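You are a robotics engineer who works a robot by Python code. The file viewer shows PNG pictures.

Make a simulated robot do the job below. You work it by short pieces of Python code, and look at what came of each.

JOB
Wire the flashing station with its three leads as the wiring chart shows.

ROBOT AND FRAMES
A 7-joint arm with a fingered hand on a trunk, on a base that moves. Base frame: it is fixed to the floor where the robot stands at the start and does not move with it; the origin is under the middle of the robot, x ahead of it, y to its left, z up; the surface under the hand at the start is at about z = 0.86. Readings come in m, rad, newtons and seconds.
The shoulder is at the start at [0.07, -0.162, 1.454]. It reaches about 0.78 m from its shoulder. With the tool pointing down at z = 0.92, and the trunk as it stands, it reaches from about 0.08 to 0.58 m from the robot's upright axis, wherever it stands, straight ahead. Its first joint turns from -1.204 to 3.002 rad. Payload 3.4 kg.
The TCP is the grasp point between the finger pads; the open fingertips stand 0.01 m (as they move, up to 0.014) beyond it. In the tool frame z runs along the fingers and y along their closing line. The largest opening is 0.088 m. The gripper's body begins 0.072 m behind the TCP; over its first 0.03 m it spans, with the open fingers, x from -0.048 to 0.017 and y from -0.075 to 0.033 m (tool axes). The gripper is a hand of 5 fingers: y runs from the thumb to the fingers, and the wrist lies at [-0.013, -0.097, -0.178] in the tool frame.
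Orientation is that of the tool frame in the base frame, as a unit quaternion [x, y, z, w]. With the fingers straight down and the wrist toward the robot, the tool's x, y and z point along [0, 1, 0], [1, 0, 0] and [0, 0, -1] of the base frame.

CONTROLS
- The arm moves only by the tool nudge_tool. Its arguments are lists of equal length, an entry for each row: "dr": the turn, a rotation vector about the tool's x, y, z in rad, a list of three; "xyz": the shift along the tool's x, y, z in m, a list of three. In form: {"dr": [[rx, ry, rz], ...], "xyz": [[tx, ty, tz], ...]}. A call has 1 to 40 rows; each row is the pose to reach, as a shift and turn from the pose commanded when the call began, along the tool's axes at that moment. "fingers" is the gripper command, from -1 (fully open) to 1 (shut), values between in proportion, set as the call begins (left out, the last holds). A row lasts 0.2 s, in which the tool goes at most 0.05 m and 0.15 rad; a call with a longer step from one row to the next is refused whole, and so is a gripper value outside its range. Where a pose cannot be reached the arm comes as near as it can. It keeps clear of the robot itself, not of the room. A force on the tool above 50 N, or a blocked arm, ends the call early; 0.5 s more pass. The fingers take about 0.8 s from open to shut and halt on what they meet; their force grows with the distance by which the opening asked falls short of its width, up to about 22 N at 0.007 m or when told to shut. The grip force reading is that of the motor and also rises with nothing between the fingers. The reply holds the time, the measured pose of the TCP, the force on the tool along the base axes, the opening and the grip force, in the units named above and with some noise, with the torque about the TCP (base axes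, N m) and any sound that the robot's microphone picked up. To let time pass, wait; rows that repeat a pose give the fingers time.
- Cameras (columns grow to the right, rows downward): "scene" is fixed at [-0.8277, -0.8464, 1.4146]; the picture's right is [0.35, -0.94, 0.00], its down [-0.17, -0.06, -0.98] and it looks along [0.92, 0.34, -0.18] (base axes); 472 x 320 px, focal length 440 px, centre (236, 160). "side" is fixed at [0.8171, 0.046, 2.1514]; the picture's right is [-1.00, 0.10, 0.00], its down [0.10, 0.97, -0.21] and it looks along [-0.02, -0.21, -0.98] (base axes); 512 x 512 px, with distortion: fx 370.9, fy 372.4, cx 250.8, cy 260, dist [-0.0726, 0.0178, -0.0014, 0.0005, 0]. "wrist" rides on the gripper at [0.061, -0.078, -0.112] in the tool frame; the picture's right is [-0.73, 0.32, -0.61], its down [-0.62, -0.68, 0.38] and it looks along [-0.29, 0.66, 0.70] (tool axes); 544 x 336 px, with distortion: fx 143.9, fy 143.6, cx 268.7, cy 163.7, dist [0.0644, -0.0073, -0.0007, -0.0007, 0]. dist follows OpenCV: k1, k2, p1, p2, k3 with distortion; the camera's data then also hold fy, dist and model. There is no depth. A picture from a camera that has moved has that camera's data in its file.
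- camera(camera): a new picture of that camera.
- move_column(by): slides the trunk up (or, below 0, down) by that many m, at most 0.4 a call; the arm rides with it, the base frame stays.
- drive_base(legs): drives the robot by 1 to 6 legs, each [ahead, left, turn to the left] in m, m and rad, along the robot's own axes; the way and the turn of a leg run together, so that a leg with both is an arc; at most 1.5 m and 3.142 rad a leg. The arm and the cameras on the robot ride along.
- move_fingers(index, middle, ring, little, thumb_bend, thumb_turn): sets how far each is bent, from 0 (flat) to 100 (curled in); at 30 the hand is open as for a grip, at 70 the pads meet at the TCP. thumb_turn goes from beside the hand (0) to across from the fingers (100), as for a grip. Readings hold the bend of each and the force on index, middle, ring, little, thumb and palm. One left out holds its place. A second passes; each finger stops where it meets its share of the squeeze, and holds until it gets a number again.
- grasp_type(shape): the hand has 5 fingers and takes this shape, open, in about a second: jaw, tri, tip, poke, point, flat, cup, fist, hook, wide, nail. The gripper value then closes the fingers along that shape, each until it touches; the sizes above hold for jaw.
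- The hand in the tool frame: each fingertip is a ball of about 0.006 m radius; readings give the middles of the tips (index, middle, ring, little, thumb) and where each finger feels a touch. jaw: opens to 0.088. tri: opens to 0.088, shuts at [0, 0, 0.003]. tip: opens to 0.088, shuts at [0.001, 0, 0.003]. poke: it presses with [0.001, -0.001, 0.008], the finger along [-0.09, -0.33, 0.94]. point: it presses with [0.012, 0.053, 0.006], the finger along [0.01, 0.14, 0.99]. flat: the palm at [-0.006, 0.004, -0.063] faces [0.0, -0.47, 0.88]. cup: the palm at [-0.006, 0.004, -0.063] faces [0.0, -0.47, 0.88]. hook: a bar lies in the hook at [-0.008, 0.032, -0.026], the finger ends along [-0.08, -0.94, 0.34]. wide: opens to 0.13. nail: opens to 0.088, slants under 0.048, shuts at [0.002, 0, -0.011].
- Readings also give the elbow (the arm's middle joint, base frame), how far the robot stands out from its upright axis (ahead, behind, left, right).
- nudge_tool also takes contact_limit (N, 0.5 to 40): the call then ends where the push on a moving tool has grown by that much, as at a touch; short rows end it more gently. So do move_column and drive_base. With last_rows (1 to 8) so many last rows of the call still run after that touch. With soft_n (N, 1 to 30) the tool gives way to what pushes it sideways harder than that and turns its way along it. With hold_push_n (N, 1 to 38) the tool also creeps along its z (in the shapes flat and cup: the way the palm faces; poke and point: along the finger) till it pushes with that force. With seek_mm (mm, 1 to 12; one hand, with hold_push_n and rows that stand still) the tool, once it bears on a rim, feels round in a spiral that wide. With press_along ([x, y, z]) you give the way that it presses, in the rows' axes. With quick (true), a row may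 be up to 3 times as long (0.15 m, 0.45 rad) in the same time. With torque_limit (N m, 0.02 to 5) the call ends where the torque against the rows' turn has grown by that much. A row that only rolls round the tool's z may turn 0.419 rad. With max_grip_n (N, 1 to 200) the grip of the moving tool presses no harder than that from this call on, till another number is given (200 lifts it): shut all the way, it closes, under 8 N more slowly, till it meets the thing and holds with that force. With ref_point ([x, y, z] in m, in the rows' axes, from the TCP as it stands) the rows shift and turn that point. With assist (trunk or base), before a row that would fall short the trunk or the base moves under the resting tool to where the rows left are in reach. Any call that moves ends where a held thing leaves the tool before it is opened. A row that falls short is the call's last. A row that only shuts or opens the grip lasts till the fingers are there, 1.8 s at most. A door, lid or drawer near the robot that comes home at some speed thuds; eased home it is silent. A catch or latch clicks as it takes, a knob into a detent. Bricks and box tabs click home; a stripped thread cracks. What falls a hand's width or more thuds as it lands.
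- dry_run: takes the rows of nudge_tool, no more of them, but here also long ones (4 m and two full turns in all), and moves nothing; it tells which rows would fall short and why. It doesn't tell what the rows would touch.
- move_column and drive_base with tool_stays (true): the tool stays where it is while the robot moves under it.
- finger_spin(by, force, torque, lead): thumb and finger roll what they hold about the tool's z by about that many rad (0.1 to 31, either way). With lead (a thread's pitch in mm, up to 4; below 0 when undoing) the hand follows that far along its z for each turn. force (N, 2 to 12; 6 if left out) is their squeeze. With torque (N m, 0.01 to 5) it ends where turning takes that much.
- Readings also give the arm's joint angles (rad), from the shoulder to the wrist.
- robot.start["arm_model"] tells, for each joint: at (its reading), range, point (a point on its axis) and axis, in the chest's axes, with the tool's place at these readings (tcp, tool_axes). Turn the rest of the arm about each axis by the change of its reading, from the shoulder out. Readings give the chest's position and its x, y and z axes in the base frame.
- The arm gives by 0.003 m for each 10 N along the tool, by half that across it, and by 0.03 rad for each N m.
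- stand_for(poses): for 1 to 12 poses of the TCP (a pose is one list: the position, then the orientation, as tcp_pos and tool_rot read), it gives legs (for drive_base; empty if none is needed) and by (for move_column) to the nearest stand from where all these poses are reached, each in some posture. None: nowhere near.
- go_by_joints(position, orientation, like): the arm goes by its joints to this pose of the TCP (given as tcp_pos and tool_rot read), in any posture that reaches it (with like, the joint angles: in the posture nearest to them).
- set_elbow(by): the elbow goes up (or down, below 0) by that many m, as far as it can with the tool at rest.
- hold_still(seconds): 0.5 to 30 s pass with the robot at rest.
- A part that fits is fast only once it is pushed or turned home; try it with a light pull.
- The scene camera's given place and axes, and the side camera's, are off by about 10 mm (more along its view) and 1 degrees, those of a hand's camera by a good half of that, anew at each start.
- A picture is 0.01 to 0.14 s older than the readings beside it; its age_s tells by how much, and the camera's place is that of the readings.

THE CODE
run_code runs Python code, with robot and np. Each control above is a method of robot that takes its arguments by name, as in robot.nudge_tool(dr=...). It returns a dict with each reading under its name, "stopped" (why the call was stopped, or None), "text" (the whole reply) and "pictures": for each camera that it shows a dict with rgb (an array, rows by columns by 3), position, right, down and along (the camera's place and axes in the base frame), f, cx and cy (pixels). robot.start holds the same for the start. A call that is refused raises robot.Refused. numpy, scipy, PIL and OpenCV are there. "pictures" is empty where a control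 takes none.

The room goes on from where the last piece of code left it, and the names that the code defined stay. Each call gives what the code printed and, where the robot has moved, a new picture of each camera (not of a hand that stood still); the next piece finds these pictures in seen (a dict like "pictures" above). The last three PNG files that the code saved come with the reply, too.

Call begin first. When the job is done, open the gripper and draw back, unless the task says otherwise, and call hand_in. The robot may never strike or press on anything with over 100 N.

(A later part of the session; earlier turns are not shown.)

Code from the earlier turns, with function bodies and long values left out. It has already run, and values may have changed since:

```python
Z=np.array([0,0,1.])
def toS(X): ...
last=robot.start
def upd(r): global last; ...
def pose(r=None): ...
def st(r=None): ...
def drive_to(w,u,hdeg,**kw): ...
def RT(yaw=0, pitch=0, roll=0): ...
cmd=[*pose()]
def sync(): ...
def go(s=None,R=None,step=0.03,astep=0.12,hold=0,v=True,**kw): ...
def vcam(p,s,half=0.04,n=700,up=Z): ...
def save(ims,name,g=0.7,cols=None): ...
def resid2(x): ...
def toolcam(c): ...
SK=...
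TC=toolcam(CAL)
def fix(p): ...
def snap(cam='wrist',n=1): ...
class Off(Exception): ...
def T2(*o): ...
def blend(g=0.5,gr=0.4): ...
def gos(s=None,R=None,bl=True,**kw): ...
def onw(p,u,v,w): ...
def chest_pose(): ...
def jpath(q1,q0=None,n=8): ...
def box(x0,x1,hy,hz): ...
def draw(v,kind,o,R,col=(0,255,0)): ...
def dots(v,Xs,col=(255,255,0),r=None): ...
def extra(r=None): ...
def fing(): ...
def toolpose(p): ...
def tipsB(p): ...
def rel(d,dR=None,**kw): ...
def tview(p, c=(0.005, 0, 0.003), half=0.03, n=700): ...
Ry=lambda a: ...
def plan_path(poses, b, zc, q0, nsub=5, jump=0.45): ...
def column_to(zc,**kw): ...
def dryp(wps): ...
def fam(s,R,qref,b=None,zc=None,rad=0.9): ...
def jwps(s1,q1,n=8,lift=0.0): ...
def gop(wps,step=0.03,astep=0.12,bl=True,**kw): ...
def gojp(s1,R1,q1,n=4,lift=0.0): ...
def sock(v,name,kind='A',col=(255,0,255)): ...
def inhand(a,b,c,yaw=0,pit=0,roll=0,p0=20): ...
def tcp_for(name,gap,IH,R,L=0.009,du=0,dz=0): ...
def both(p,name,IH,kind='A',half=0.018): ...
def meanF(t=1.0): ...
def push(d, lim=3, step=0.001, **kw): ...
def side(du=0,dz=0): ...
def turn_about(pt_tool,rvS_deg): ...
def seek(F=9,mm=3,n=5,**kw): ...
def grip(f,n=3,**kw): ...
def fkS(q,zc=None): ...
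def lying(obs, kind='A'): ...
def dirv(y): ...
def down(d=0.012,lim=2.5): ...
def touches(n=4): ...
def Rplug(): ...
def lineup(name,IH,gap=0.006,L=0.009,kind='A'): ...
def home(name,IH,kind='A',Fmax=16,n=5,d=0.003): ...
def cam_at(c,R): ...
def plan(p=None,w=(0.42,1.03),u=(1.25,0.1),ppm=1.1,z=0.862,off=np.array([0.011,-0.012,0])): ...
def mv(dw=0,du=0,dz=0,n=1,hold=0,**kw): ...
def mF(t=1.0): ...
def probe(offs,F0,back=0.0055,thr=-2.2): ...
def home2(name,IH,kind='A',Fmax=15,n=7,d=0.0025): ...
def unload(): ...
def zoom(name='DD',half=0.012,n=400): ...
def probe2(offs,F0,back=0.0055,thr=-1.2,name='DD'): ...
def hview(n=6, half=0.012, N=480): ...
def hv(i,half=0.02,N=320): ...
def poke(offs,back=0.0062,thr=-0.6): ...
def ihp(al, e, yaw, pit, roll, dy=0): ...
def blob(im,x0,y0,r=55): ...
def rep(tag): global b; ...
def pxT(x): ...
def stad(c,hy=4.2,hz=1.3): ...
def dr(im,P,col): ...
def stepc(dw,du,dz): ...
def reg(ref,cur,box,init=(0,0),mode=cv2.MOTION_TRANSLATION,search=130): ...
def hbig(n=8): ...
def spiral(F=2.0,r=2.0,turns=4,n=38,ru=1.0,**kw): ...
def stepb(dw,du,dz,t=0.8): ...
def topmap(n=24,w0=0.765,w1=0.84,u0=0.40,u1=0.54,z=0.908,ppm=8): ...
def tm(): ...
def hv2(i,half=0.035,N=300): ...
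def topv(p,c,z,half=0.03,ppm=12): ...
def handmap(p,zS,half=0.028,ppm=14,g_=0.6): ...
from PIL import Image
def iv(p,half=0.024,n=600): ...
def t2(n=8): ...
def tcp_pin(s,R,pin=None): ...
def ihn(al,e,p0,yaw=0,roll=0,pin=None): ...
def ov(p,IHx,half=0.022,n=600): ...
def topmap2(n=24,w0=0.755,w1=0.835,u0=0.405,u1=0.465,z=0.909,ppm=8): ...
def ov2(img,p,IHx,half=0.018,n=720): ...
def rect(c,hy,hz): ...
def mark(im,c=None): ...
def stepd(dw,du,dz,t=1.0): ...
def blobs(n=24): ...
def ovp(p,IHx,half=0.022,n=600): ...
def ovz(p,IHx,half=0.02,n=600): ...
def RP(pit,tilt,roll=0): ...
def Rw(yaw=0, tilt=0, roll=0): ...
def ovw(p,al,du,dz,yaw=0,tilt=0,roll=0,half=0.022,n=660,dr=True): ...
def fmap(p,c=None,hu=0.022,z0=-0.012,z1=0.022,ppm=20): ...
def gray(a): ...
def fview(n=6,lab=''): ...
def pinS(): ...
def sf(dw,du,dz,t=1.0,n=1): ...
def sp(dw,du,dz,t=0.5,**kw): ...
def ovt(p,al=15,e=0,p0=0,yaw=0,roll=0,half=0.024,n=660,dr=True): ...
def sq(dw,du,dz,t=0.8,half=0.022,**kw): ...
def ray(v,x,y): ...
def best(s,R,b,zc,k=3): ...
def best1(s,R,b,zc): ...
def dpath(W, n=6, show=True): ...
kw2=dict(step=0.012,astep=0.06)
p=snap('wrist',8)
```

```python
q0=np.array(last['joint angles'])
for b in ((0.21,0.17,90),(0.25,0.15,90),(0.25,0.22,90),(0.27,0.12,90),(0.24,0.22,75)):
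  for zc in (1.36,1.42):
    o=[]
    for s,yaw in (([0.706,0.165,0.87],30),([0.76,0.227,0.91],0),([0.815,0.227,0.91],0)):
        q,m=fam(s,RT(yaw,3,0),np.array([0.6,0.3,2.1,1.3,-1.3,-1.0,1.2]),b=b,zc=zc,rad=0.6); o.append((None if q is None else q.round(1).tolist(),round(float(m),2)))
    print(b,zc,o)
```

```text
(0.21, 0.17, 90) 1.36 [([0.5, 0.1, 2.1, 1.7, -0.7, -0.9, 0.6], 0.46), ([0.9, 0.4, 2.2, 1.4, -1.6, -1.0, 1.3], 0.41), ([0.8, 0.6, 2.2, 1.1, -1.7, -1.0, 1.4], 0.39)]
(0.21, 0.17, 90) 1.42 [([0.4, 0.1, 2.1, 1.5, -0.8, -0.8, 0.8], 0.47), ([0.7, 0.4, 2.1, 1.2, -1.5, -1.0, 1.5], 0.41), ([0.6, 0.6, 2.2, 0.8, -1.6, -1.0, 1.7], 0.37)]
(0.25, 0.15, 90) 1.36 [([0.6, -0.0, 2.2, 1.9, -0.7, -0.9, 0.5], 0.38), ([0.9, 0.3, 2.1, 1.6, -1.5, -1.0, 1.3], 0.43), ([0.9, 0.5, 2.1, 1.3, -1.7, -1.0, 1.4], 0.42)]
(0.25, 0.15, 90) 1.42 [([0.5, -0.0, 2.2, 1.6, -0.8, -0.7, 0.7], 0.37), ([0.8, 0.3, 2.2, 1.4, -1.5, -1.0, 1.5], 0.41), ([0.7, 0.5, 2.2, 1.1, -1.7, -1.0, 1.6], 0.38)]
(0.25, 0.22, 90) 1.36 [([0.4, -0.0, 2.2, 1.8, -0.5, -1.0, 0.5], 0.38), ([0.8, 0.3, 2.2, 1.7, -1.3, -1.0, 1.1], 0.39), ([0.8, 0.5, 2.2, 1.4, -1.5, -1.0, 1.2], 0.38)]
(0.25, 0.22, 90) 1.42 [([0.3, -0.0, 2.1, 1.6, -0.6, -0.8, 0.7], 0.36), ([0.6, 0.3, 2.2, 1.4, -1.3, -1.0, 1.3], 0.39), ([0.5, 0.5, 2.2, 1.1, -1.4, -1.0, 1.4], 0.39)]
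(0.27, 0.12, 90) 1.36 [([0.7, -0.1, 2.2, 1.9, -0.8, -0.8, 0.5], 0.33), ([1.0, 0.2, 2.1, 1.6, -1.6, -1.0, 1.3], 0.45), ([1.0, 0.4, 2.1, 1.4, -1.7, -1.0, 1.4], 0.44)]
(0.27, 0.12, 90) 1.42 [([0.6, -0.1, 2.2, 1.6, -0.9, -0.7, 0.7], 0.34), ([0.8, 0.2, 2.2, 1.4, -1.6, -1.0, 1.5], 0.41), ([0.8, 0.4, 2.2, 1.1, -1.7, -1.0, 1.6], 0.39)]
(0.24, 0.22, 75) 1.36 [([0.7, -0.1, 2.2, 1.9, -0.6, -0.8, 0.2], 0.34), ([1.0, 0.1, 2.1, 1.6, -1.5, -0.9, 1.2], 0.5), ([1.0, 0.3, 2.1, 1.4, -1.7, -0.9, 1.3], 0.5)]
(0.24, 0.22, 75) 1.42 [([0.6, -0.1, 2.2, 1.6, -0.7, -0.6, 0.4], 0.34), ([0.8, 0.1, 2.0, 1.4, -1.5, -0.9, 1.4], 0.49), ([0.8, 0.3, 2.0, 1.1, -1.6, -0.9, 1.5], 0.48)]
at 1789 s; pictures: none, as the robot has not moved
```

```python
drive_to(0.25,0.15,90,tool_stays=True); sync()
upd(robot.move_column(by=float(1.38-last['chest position'][2]),tool_stays=True)); sync(); st()
grip(0.8,n=3)
R4=RT(-0.7,3,0)
gos([0.72,0.227,0.915],R4,**kw2); pa_=snap('wrist',12)
gos([0.755,0.227,0.911],R4,step=0.008); pb_=snap('wrist',12)
def grid(im,ppm,hu,z1):
    im=im.copy(); cx=int(hu*1000*ppm); cy=int(z1*1000*ppm)
    for k in range(-2,3): im[cy+k*5*ppm,::4]=(0,255,0); im[::4,cx+k*5*ppm]=(0,255,0)
    return im
save([grid(fmap(q,SK['4'],hu=0.018,z0=-0.014,z1=0.022,ppm=20),20,0.018,0.022) for q in (pa_,pb_)],'a.png',0.7)
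print(toS(pa_['tp']),toS(pb_['tp']))
```

```text
base [ 0.252  0.15  89.949] None
t 1791.9 stop None S [0.6926 0.2289 0.9455] F [ 0.1 -0.5 -0.2] open 0.0269 grip 0.1 q [ 0.9  -0.05  2.09  1.99 -1.17 -0.94  0.83]
t 1793.5 stop None S [0.6927 0.2288 0.9452] F [-0.1  0.3 -0.2] open 0.0075 grip 0.1 q [ 0.9  -0.05  2.09  1.99 -1.17 -0.94  0.83]
tips [[0.0067, 0.0102, 0.0044], [-0.0066, 0.0096, 0.0029], [-0.0006, -0.0097, 0.0014]] ff [0.0, 0.0, 0.0, 0.2, 0.0, 0.0] bend [66.0, 66.0, 95.0, 96.0, 67.0, 100.0] {} []
t 1795.2 stop None S [0.719  0.2285 0.9147] F [-0.1  0.2  0.6] open 0.0077 grip 0.2 q [ 0.89  0.13  2.13  1.71 -1.44 -1.    1.29]
shot 259
t 1796.7 stop None S [0.7544 0.226  0.9099] F [ 0.5 -0.3  0.2] open 0.0077 grip 0.1 q [ 0.85  0.22  2.1   1.57 -1.48 -1.03  1.35]
shot 260
[0.719  0.2285 0.9147] [0.7544 0.226  0.9099]
at 1797 s; pictures: scene, wrist, side, a.png
```

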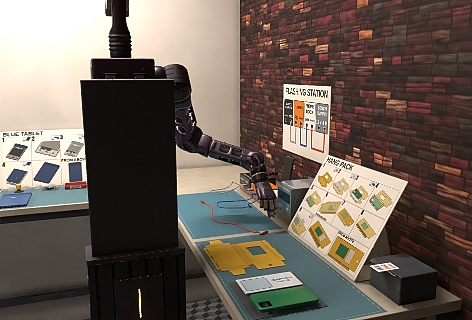

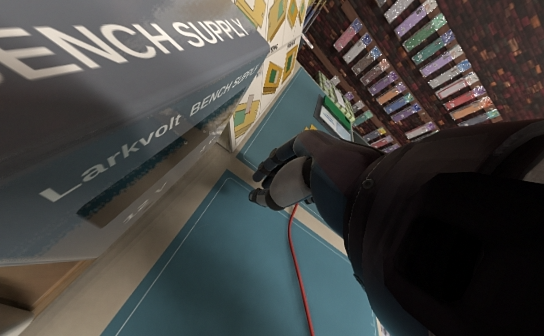

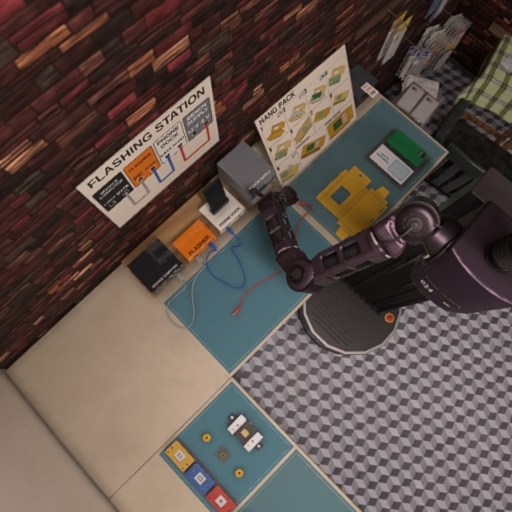

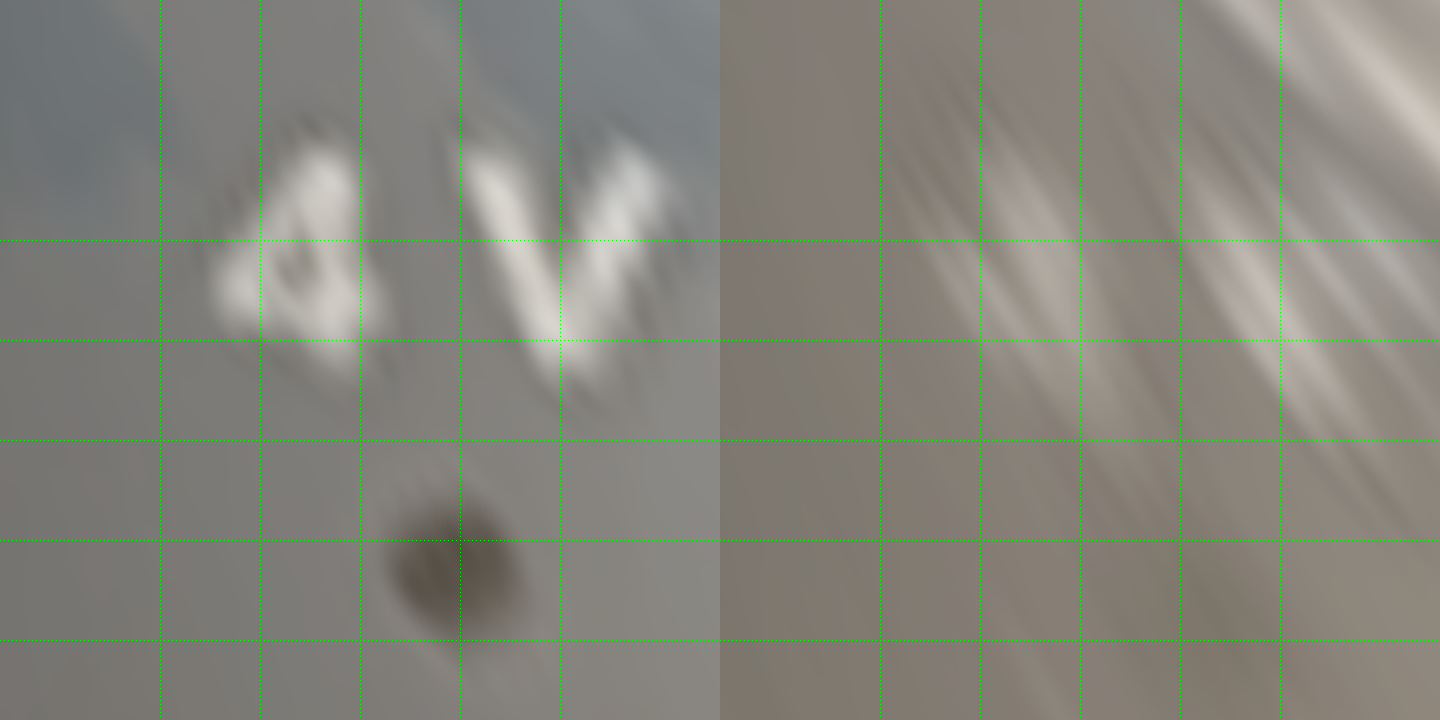

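```python
F0=mF(1.5)
mv(0.02,0.008,0,n=4,contact_limit=3); st()
push(0.036,lim=2.5); fing(); print(last['ft_torque'])
print(toS(pose()[0]+pose()[1]@TC['position']))
sc=snap('scene',10)
save([vcam(sc,[0.80,0.24,0.98],0.1,700)],'a.png',0.7)
```

```text
t 1799.6 stop None S [0.7742 0.2343 0.91  ] F [-0.2 -0.4 -0.2] open 0.0077 grip 0.2 q [ 0.83  0.27  2.08  1.47 -1.52 -1.05  1.4 ]
push -> [0.8071 0.2334 0.9101] F [-0.4  0.9  0.4] stopped in row 34: the []
tips [[0.0067, 0.0102, 0.0044], [-0.0066, 0.0096, 0.0029], [0.0002, -0.0109, 0.0032]] ff [0.1, 0.0, 0.0, 0.0, 1.1, 0.0] bend [65.0, 66.0, 95.0, 96.0, 66.0, 100.0] {'touch': [None, None, None, None, [0.0187, -0.0224, -0.0664]]} []
[-0.08, -0.03, 0.05]
[0.8563 0.3156 1.0364]
at 1807 s; pictures: scene, wrist, side, a.png
```

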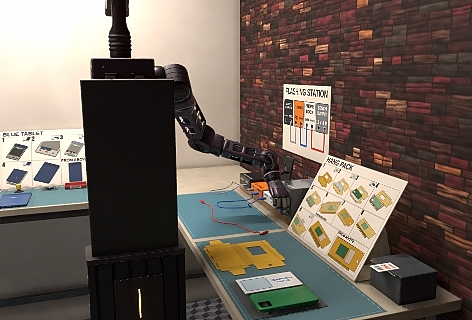

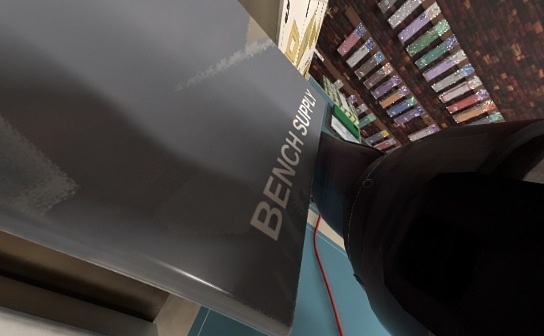

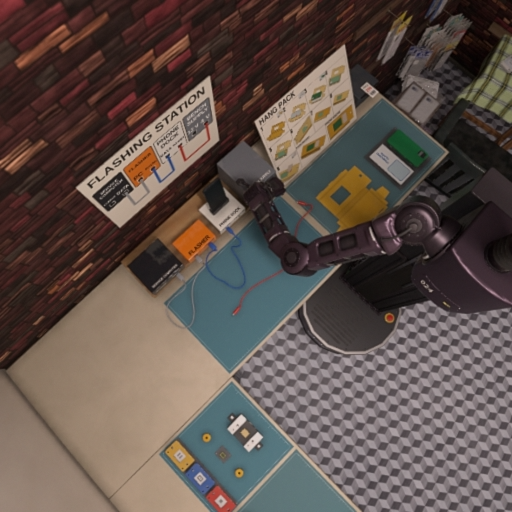

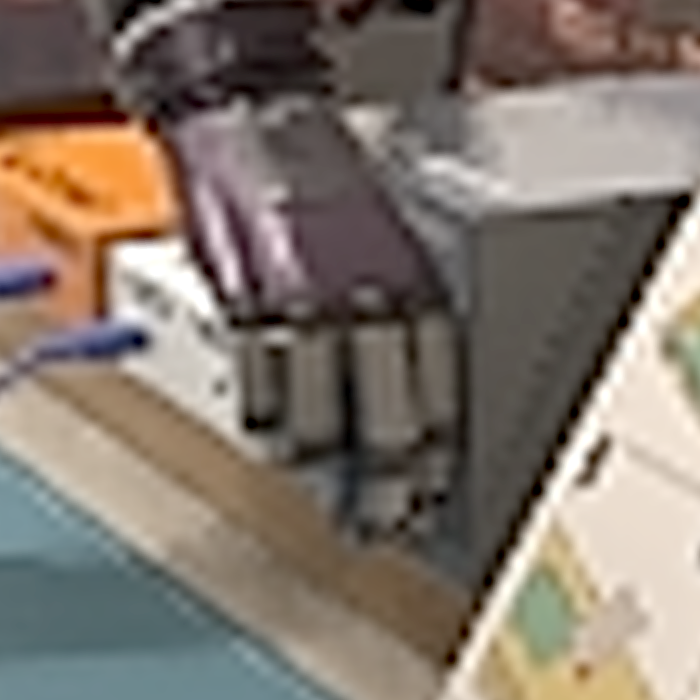

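```python
mv(-0.06,0,0,n=5); grip(0.42,n=3)
RR=RT(30,4,0); ex=np.array([np.cos(np.radians(30)),np.sin(np.radians(30)),0]); ey=np.array([ex[1],-ex[0],0])
s=np.array([0.7188,0.1717,0])-0.0175*ex-0.0005*ey
gos([0.715,0.19,0.915],RT(20,4,0),**kw2)
gos(s+[0,0,0.90],RR,**kw2)
gos(s+[0,0,0.882],RR,step=0.006)
p=snap('wrist',8)
save([handmap(p,0.8665,half=0.03)],'a.png',1.0)
```

```text
t 1809.6 stop None S [0.7484 0.2367 0.9113] F [-0.1  0.2  0.8] open 0.024 grip 0.0 q [ 0.85  0.19  2.08  1.58 -1.48 -1.05  1.37]
tips [[0.0067, 0.018, 0.0037], [-0.0064, 0.0192, 0.0036], [0.0002, -0.0184, 0.0032]] ff [0.0, 0.0, 0.0, 0.0, 0.1, 0.0] bend [58.0, 58.0, 95.0, 96.0, 59.0, 100.0] {} []
t 1811.4 stop None S [0.7154 0.1928 0.9145] F [ 0.2  0.5 -0.4] open 0.024 grip 0.0 q [ 0.75  0.01  2.14  1.9  -0.98 -0.9   0.74]
t 1812.6 stop None S [0.7035 0.1612 0.8995] F [ 0.4  0.6 -0.1] open 0.024 grip 0.0 q [ 0.64 -0.04  2.2   1.93 -0.69 -0.88  0.46]
t 1813.5 stop None S [0.7034 0.1635 0.8803] F [ 0.  -0.4 -0.5] open 0.024 grip 0.2 q [ 0.66 -0.01  2.26  1.86 -0.69 -0.78  0.44]
shot 261
at 1814 s; pictures: scene, wrist, side, a.png
```

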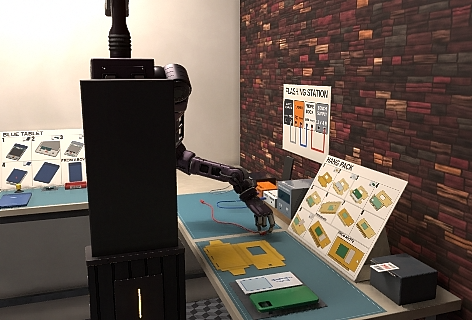

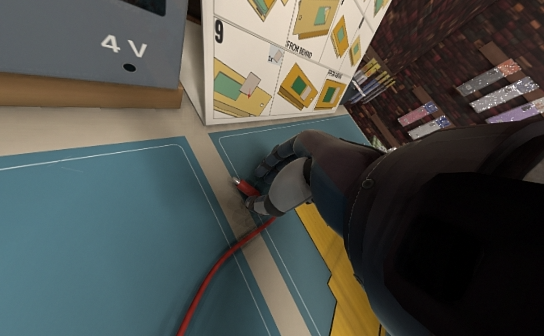

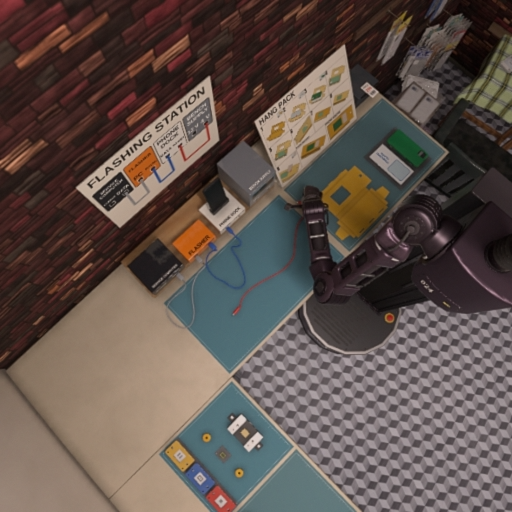

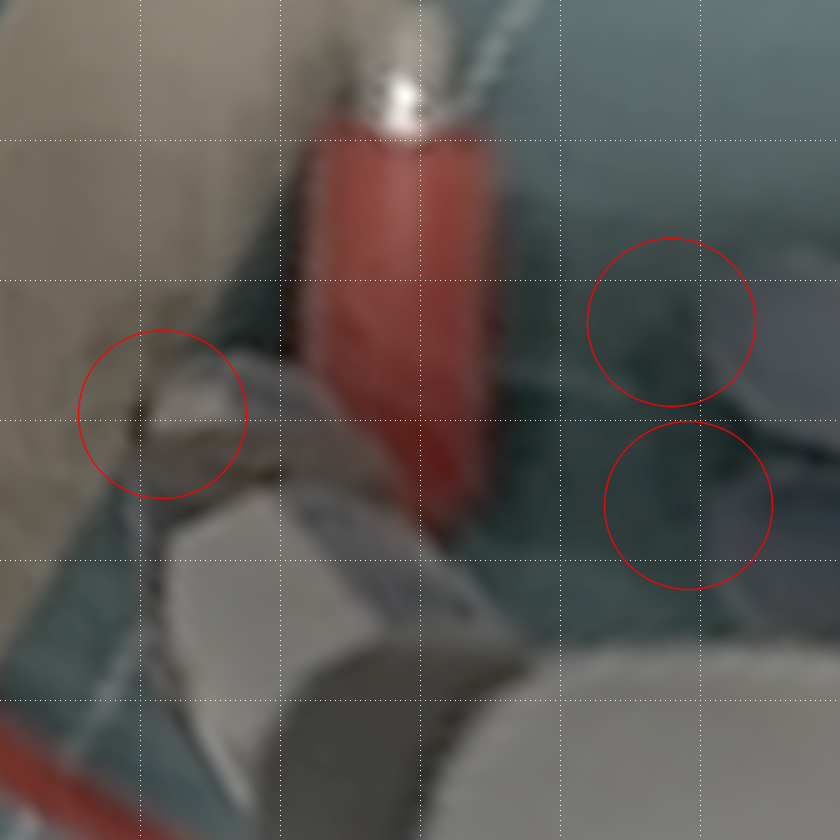

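```python
m=fmap(p,[0.822,0.227,0.906],hu=0.018,z0=-0.014,z1=0.022,ppm=20); print(toS(p['position']))
s=toS(pose()[0])+0.0029*ex-0.002*ey; s[2]=0.876
RR=RT(27.5,4,0); gos(s,RR,step=0.005,astep=0.04)
r=upd(robot.nudge_tool(dr=[[0,0,0]]*8,xyz=[[0,0,0]]*8,hold_push_n=3,press_along=[float(a) for a in RR.T@(-Z)])); st(); fing(); sync()
p=snap('wrist',8)
save([grid(m,20,0.018,0.022),handmap(p,0.8665,half=0.0258)[:720,:720]],'a.png',0.9)
```

```text
[0.7013 0.2571 1.0076]
t 1814.3 stop None S [0.7046 0.1676 0.876 ] F [-0.1  0.5 -0.3] open 0.024 grip 0.1 q [ 0.69  0.01  2.28  1.83 -0.75 -0.75  0.49]
t 1816.1 stop None S [0.705  0.166  0.8705] F [ 1.1 -0.9  4.1] open 0.0243 grip 0.0 q [ 0.68  0.02  2.29  1.8  -0.76 -0.73  0.51]
tips [[0.0067, 0.018, 0.0037], [-0.0064, 0.0192, 0.0036], [0.0002, -0.0184, 0.0032]] ff [0.0, 3.5, 0.0, 0.0, 0.0, 0.0] bend [58.0, 59.0, 95.0, 96.0, 59.0, 100.0] {'touch': [None, [-0.0105, 0.0165, 0.0095], None, None, None]} []
shot 262
at 1816 s; pictures: scene, wrist, side, a.png
```

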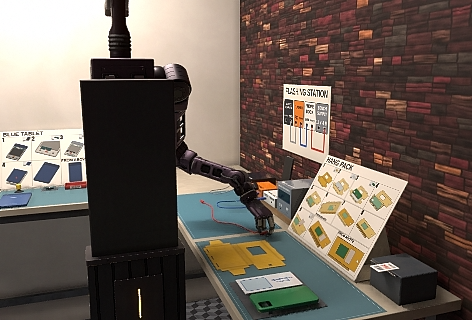

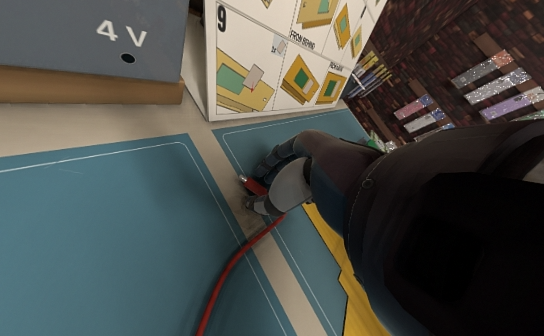

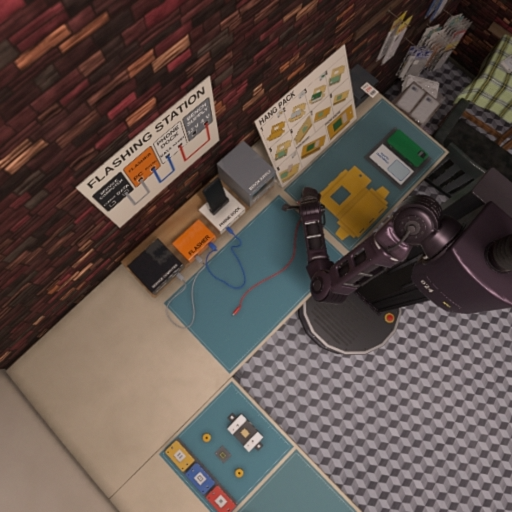

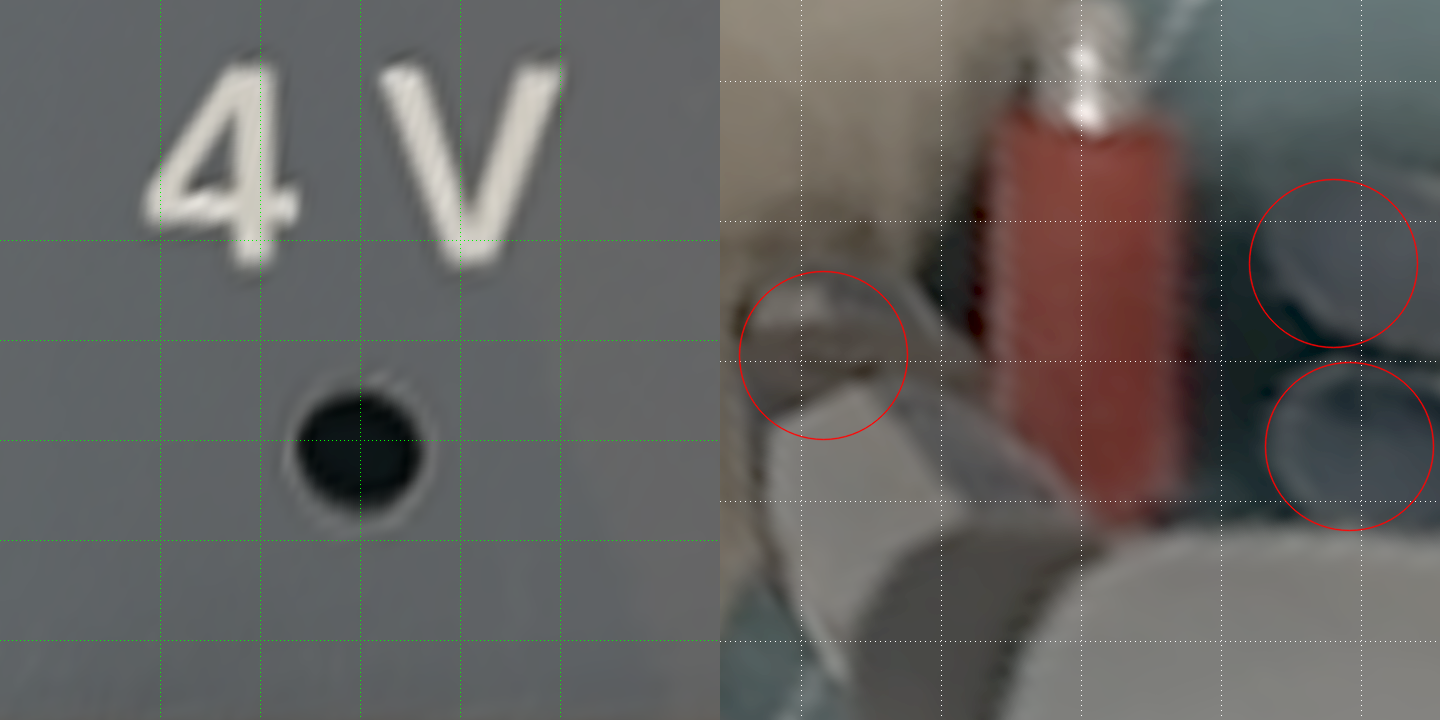

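```python
pinB=np.array([0.0,-0.0011,0.0045]); pin2=pinB
r=upd(robot.nudge_tool(dr=[[0,0,0]]*6,xyz=[[0,0,0]]*6,hold_push_n=3.5,press_along=[float(a) for a in RR.T@(-Z)],fingers=1.0,max_grip_n=5)); st(); fing(); sync()
s=toS(cmd[0]); go([s[0],s[1],0.905],step=0.012)
R4=RT(-0.7,4,0)
go(tcp_pin([0.765,0.2278,0.9056],R4,pinB),R4,step=0.015,astep=0.09); fing()
p=snap('wrist',4)
def ovb(p,al=16,p0=4,yaw=0,half=0.026,n=660,dr=True,e=0):
    o,R=toolpose(p); v=vcam(p,toS(o+R@(pinB+[0.01,0,0])),half,n,up=-R[:,2])
    if dr:
        a,Rr=ihn(al,e,p0,yaw,0,pin=pinB); draw(v,'B',o+R@a,R@Rr)
    return v['rgb']
save([handmap(p,toS(pose()[0])[2]-0.0045,half=0.03)[:660,90:750],ovb(p)],'a.png',0.8); print(pinS())
```

```text
t 1817.9 stop None S [0.705  0.1657 0.871 ] F [ 0.1 -1.8  2.4] open 0.0025 grip 5.0 q [ 0.68  0.02  2.29  1.8  -0.76 -0.74  0.51]
tips [[0.0081, 0.0036, 0.0038], [-0.008, 0.0064, 0.003], [-0.0007, -0.0149, 0.0031]] ff [5.1, 1.6, 0.1, 0.0, 5.9, 0.1] bend [68.0, 70.0, 97.0, 99.0, 64.0, 100.0] {'touch': [[0.0082, 0.0003, 0.0038], [-0.0079, 0.0017, 0.0045], None, None, [0.0004, -0.0091, 0.0036]]} []
t 1819.2 stop None S [0.7051 0.167  0.9038] F [-0.4 -0.6 -0.8] open 0.002 grip 4.9 q [ 0.72  0.01  2.25  1.93 -0.74 -0.83  0.44]
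t 1820.8 stop None S [0.7661 0.2272 0.9095] F [0.5 0.3 0.6] open 0.0023 grip 4.9 q [ 0.94  0.31  2.22  1.53 -1.61 -0.87  1.37]
tips [[0.0086, 0.0018, 0.0039], [-0.0081, 0.0069, 0.0029], [-0.0007, -0.0149, 0.0031]] ff [4.0, 1.7, 0.1, 0.1, 5.3, 0.1] bend [69.0, 69.0, 100.0, 100.0, 64.0, 100.0] {'touch': [[0.0084, -0.001, 0.0037], [-0.007, 0.0021, 0.0037], None, None, [-0.0004, -0.0103, 0.0034]]} []
shot 263
[766.4366 228.3251 905.0102]
at 1821 s; pictures: scene, wrist, side, a.png
```

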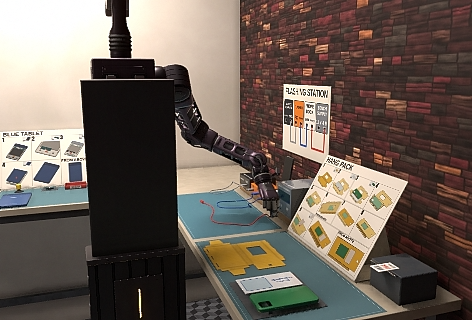

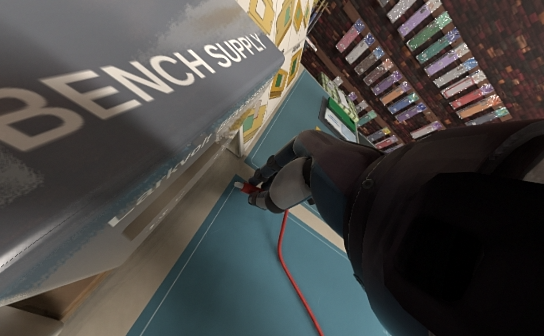

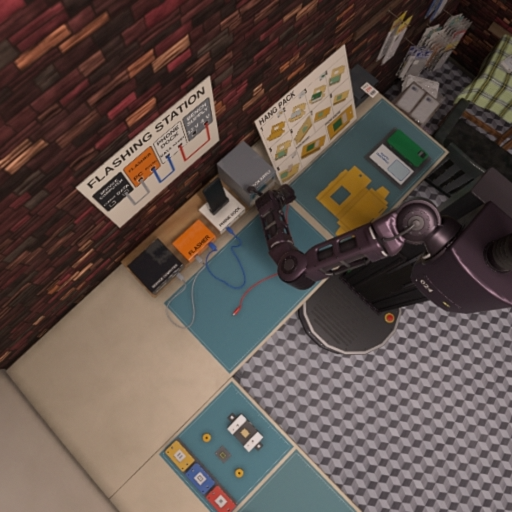

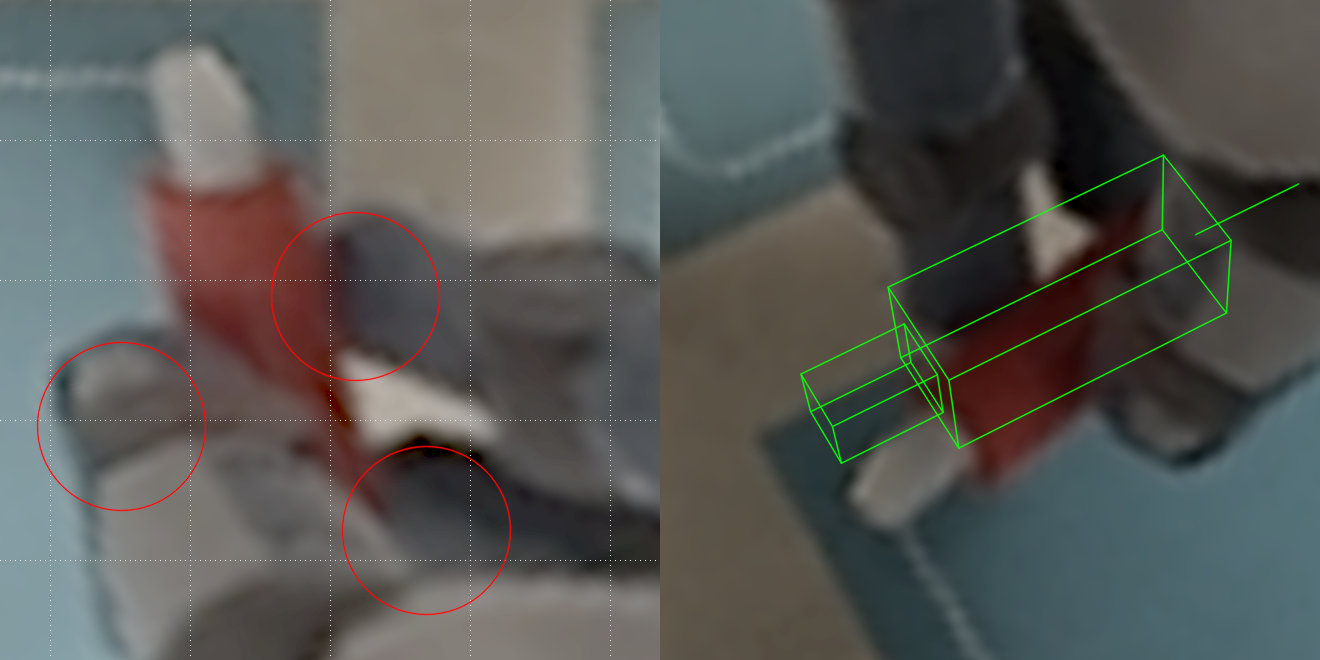

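```python
Rr=RT(-6,3,0)
go([0.74,0.245,0.885],Rr,step=0.012,astep=0.06)
go([0.74,0.245,0.876],Rr,step=0.005)
down(0.009,2.0)
grip(0.5,n=4)
mv(0,0,0.003,n=1)
p=snap('wrist',8)
save([handmap(p,0.8665,half=0.03)],'a.png',0.9); print(toS(p['tp']))
```

```text
t 1822.0 stop None S [0.7385 0.2469 0.8833] F [-0.4  1.2  0.5] open 0.0026 grip 5.4 q [ 0.92  0.26  2.24  1.46 -1.66 -0.92  1.56]
t 1822.7 stop None S [0.7402 0.2464 0.8744] F [-0.5  0.   0.5] open 0.0026 grip 5.2 q [ 0.9   0.26  2.24  1.43 -1.66 -0.92  1.59]
t 1824.1 stop stopped in row 4: the force on the tool changed by as much as was asked; the commanded pose now lies on the row's line, as far along as the tool got S [0.7396 0.2459 0.8718] F [ 0.3 -0.5  0. ] open 0.0027 grip 5.3 q [ 0.89  0.26  2.24  1.42 -1.65 -0.92  1.6 ]
t 1825.8 stop None S [0.7396 0.2459 0.8718] F [-0.6 -0.4 -0.4] open 0.0209 grip 0.1 q [ 0.89  0.26  2.24  1.42 -1.65 -0.92  1.6 ]
tips [[0.007, 0.0173, 0.0042], [-0.008, 0.0176, 0.0033], [0.0001, -0.0181, 0.003]] ff [0.0, 0.0, 0.0, 0.0, 0.1, 0.0] bend [60.0, 60.0, 95.0, 96.0, 60.0, 100.0] {} []
shot 264
[0.7399 0.246  0.8734]
at 1827 s; pictures: scene, wrist, side, a.png
```

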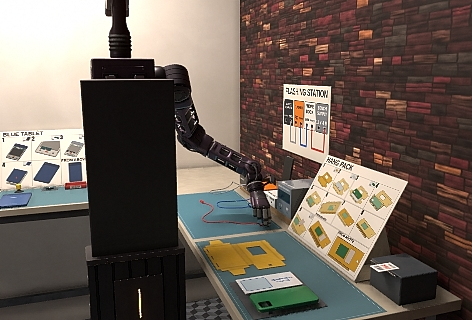

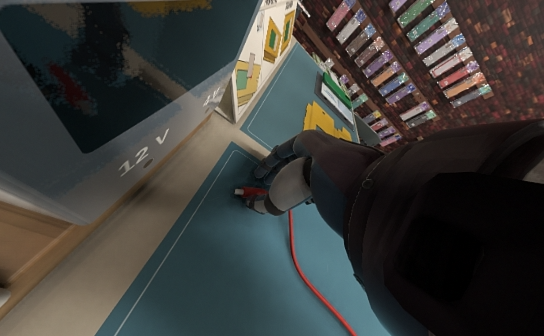

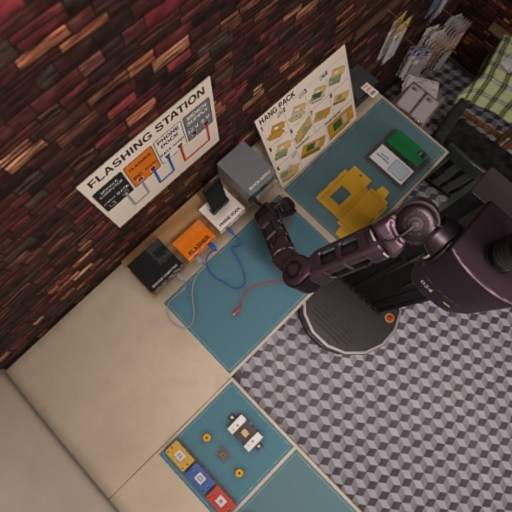

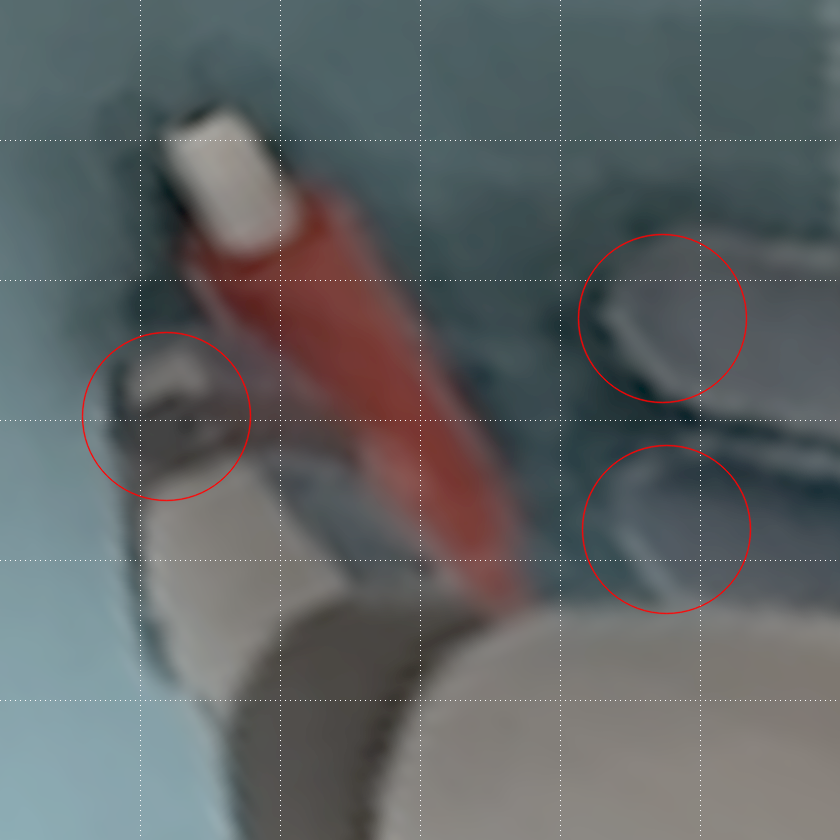

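```python
def ee(y): a=np.radians(y); return np.array([np.cos(a),np.sin(a),0]),np.array([np.sin(a),-np.cos(a),0])
ex,ey=ee(-6); fr_=toS(p['tp'])+0.0124*ex-0.0133*ey
grip(0.38,n=3); mv(0,0,0.016,n=3)
yw=26; ex,ey=ee(yw); s=fr_-0.0163*ex+0.001*ey; s[2]=0.888
RR=RT(yw,3,0); gos(s,RR,step=0.006,astep=0.07)
p=snap('wrist',8)
save([handmap(p,0.8665,half=0.03)],'a.png',0.9); print(toS(p['tp']))
```

```text
t 1827.6 stop None S [0.7397 0.2459 0.8735] F [0.1 0.9 0.6] open 0.0247 grip 0.0 q [ 0.9   0.26  2.24  1.42 -1.65 -0.92  1.59]
tips [[0.0064, 0.0203, 0.0034], [-0.0075, 0.0194, 0.0033], [-0.0001, -0.0207, 0.0031]] ff [0.0, 0.0, 0.0, 0.0, 0.0, 0.0] bend [57.0, 58.0, 95.0, 96.0, 59.0, 100.0] {} []
t 1830.5 stop None S [0.7386 0.2502 0.8892] F [ 0.7 -0.7 -0.1] open 0.0247 grip 0.1 q [ 0.91  0.11  2.23  1.68 -1.25 -0.65  0.82]
shot 265
[0.7386 0.2502 0.8892]
at 1830 s; pictures: scene, wrist, side, a.png
```

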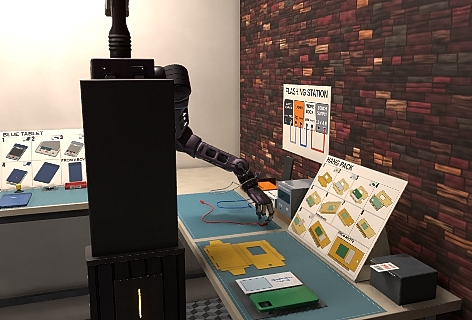

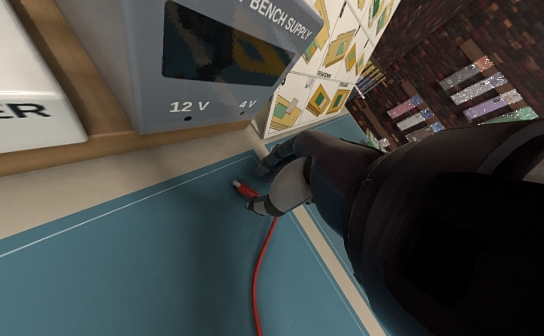

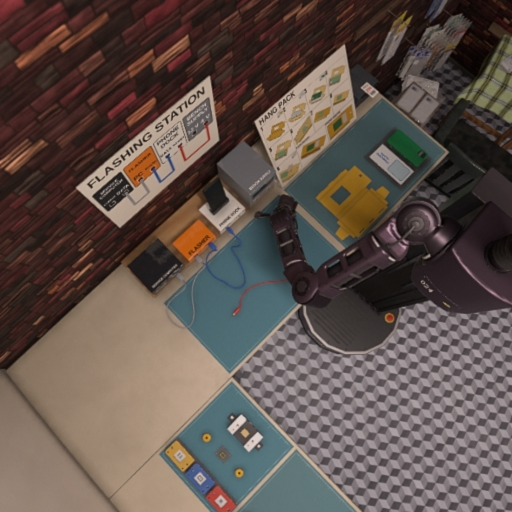

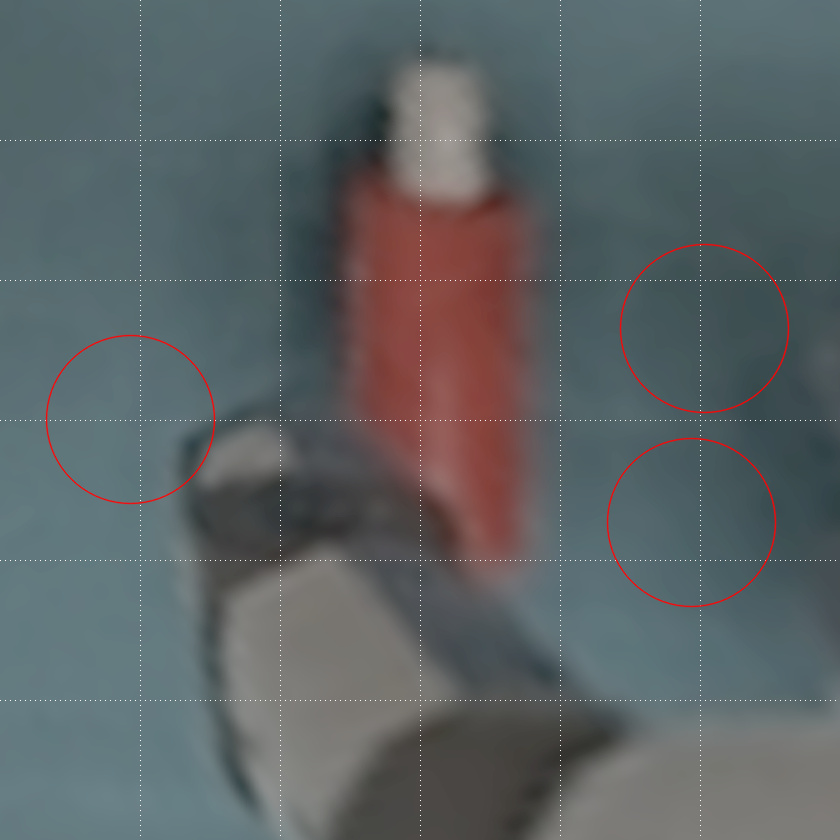

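```python
s=toS(p['tp'])-0.0012*ex+0.0005*ey; s[2]=0.876
go(s,RR,step=0.006); down(0.009,2.0)
grip(1.0,n=3,max_grip_n=5)
s=toS(cmd[0]); go([s[0],s[1],0.900],step=0.012)
R4=RT(-0.7,3,0)
go(tcp_pin([0.765,0.2278,0.9056],R4,pinB),R4,step=0.015,astep=0.1); fing()
p=snap('wrist',4)
save([handmap(p,toS(pose()[0])[2]-0.0045,half=0.03)[:660,90:750],ovb(p,p0=3)],'a.png',0.8); print(pinS())
```

```text
t 1831.3 stop None S [0.74   0.2519 0.8755] F [ 0.1  0.1 -0.3] open 0.0247 grip 0.0 q [ 0.89  0.11  2.24  1.64 -1.23 -0.63  0.84]
t 1832.8 stop stopped in row 5: the force on the tool changed by as much as was asked; the commanded pose now lies on the row's line, as far along as the tool got S [0.7392 0.2504 0.8704] F [0.6 0.2 0.2] open 0.0248 grip 0.0 q [ 0.87  0.11  2.25  1.62 -1.24 -0.62  0.86]
t 1834.8 stop None S [0.7387 0.2504 0.8704] F [-0.6  0.5  1.9] open 0.0073 grip 5.5 q [ 0.87  0.11  2.25  1.62 -1.24 -0.62  0.86]
tips [[0.0068, 0.0072, 0.003], [-0.0078, 0.0103, 0.0031], [-0.0005, -0.0107, 0.002]] ff [3.1, 1.2, 0.0, 0.1, 4.9, 0.0] bend [68.0, 67.0, 99.0, 100.0, 66.0, 100.0] {'touch': [[0.0065, 0.0038, 0.0028], [-0.0082, 0.0055, 0.0049], None, None, [-0.0003, -0.0061, 0.0046]]} []
t 1835.7 stop None S [0.7387 0.2499 0.8994] F [-0.2  1.  -0.3] open 0.0072 grip 5.1 q [ 0.92  0.1   2.22  1.74 -1.19 -0.68  0.75]
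t 1837.7 stop None S [0.7648 0.2279 0.9095] F [ 0.5  0.3 -0.7] open 0.0072 grip 4.8 q [ 0.94  0.32  2.21  1.53 -1.6  -0.89  1.34]
tips [[0.0068, 0.0072, 0.003], [-0.0078, 0.0103, 0.0031], [-0.0005, -0.0099, 0.0025]] ff [2.7, 1.4, 0.0, 0.1, 4.2, 0.0] bend [68.0, 67.0, 100.0, 100.0, 67.0, 100.0] {'touch': [[0.0069, 0.0037, 0.0047], [-0.0072, 0.0053, 0.0035], None, None, [0.0001, -0.0055, 0.0042]]} []
shot 266
[765.0961 229.0196 905.0133]
at 1838 s; pictures: scene, wrist, side, a.png
```

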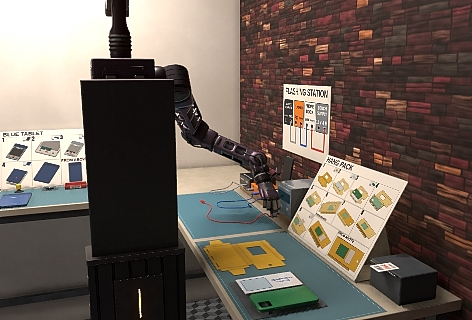

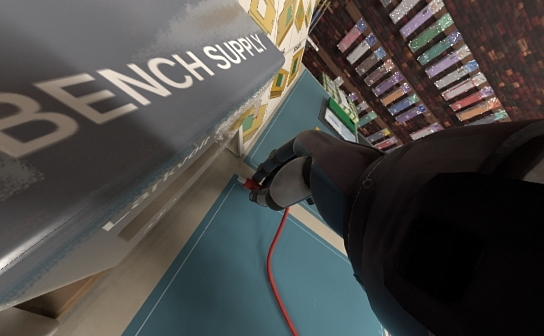

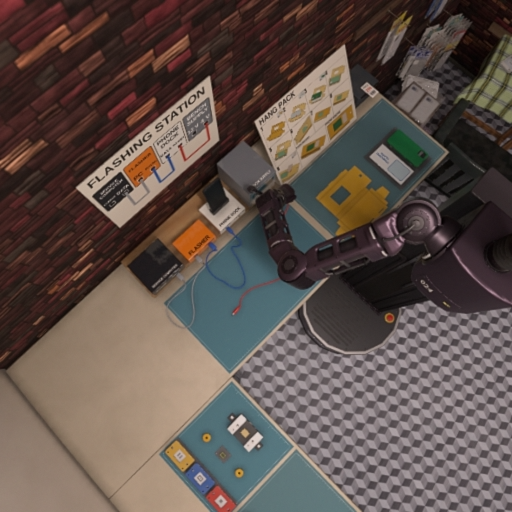

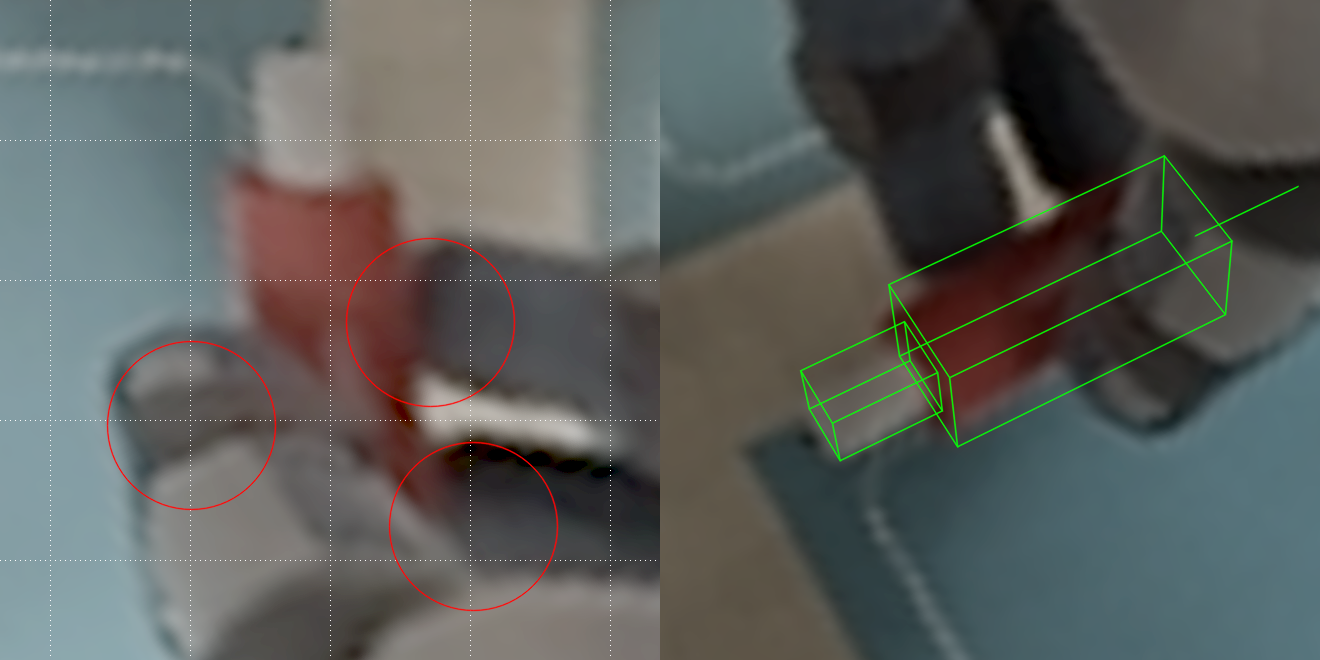

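```python
grip(1.0,n=2,max_grip_n=14)
p=snap('wrist',4)
save([handmap(p,toS(pose()[0])[2]-0.0045,half=0.03)[:660,90:750],ovb(p,p0=3)],'a.png',0.8); print(pinS())
```

```text
t 1838.4 stop None S [0.7647 0.2279 0.9094] F [-0.1 -0.3  0.7] open 0.0047 grip 13.9 q [ 0.94  0.32  2.21  1.53 -1.6  -0.89  1.34]
tips [[0.0074, 0.0075, 0.0043], [-0.0076, 0.0094, 0.0037], [-0.0008, -0.0092, 0.002]] ff [6.3, 5.0, 0.1, 0.0, 11.6, 0.1] bend [68.0, 67.0, 100.0, 100.0, 67.0, 100.0] {'touch': [[0.0066, 0.0031, 0.0049], [-0.0079, 0.0062, 0.0041], None, None, [-0.0001, -0.0049, 0.0025]]} []
shot 267
[764.9553 229.0065 904.9133]
at 1838 s; pictures: scene, wrist, side, a.png
```

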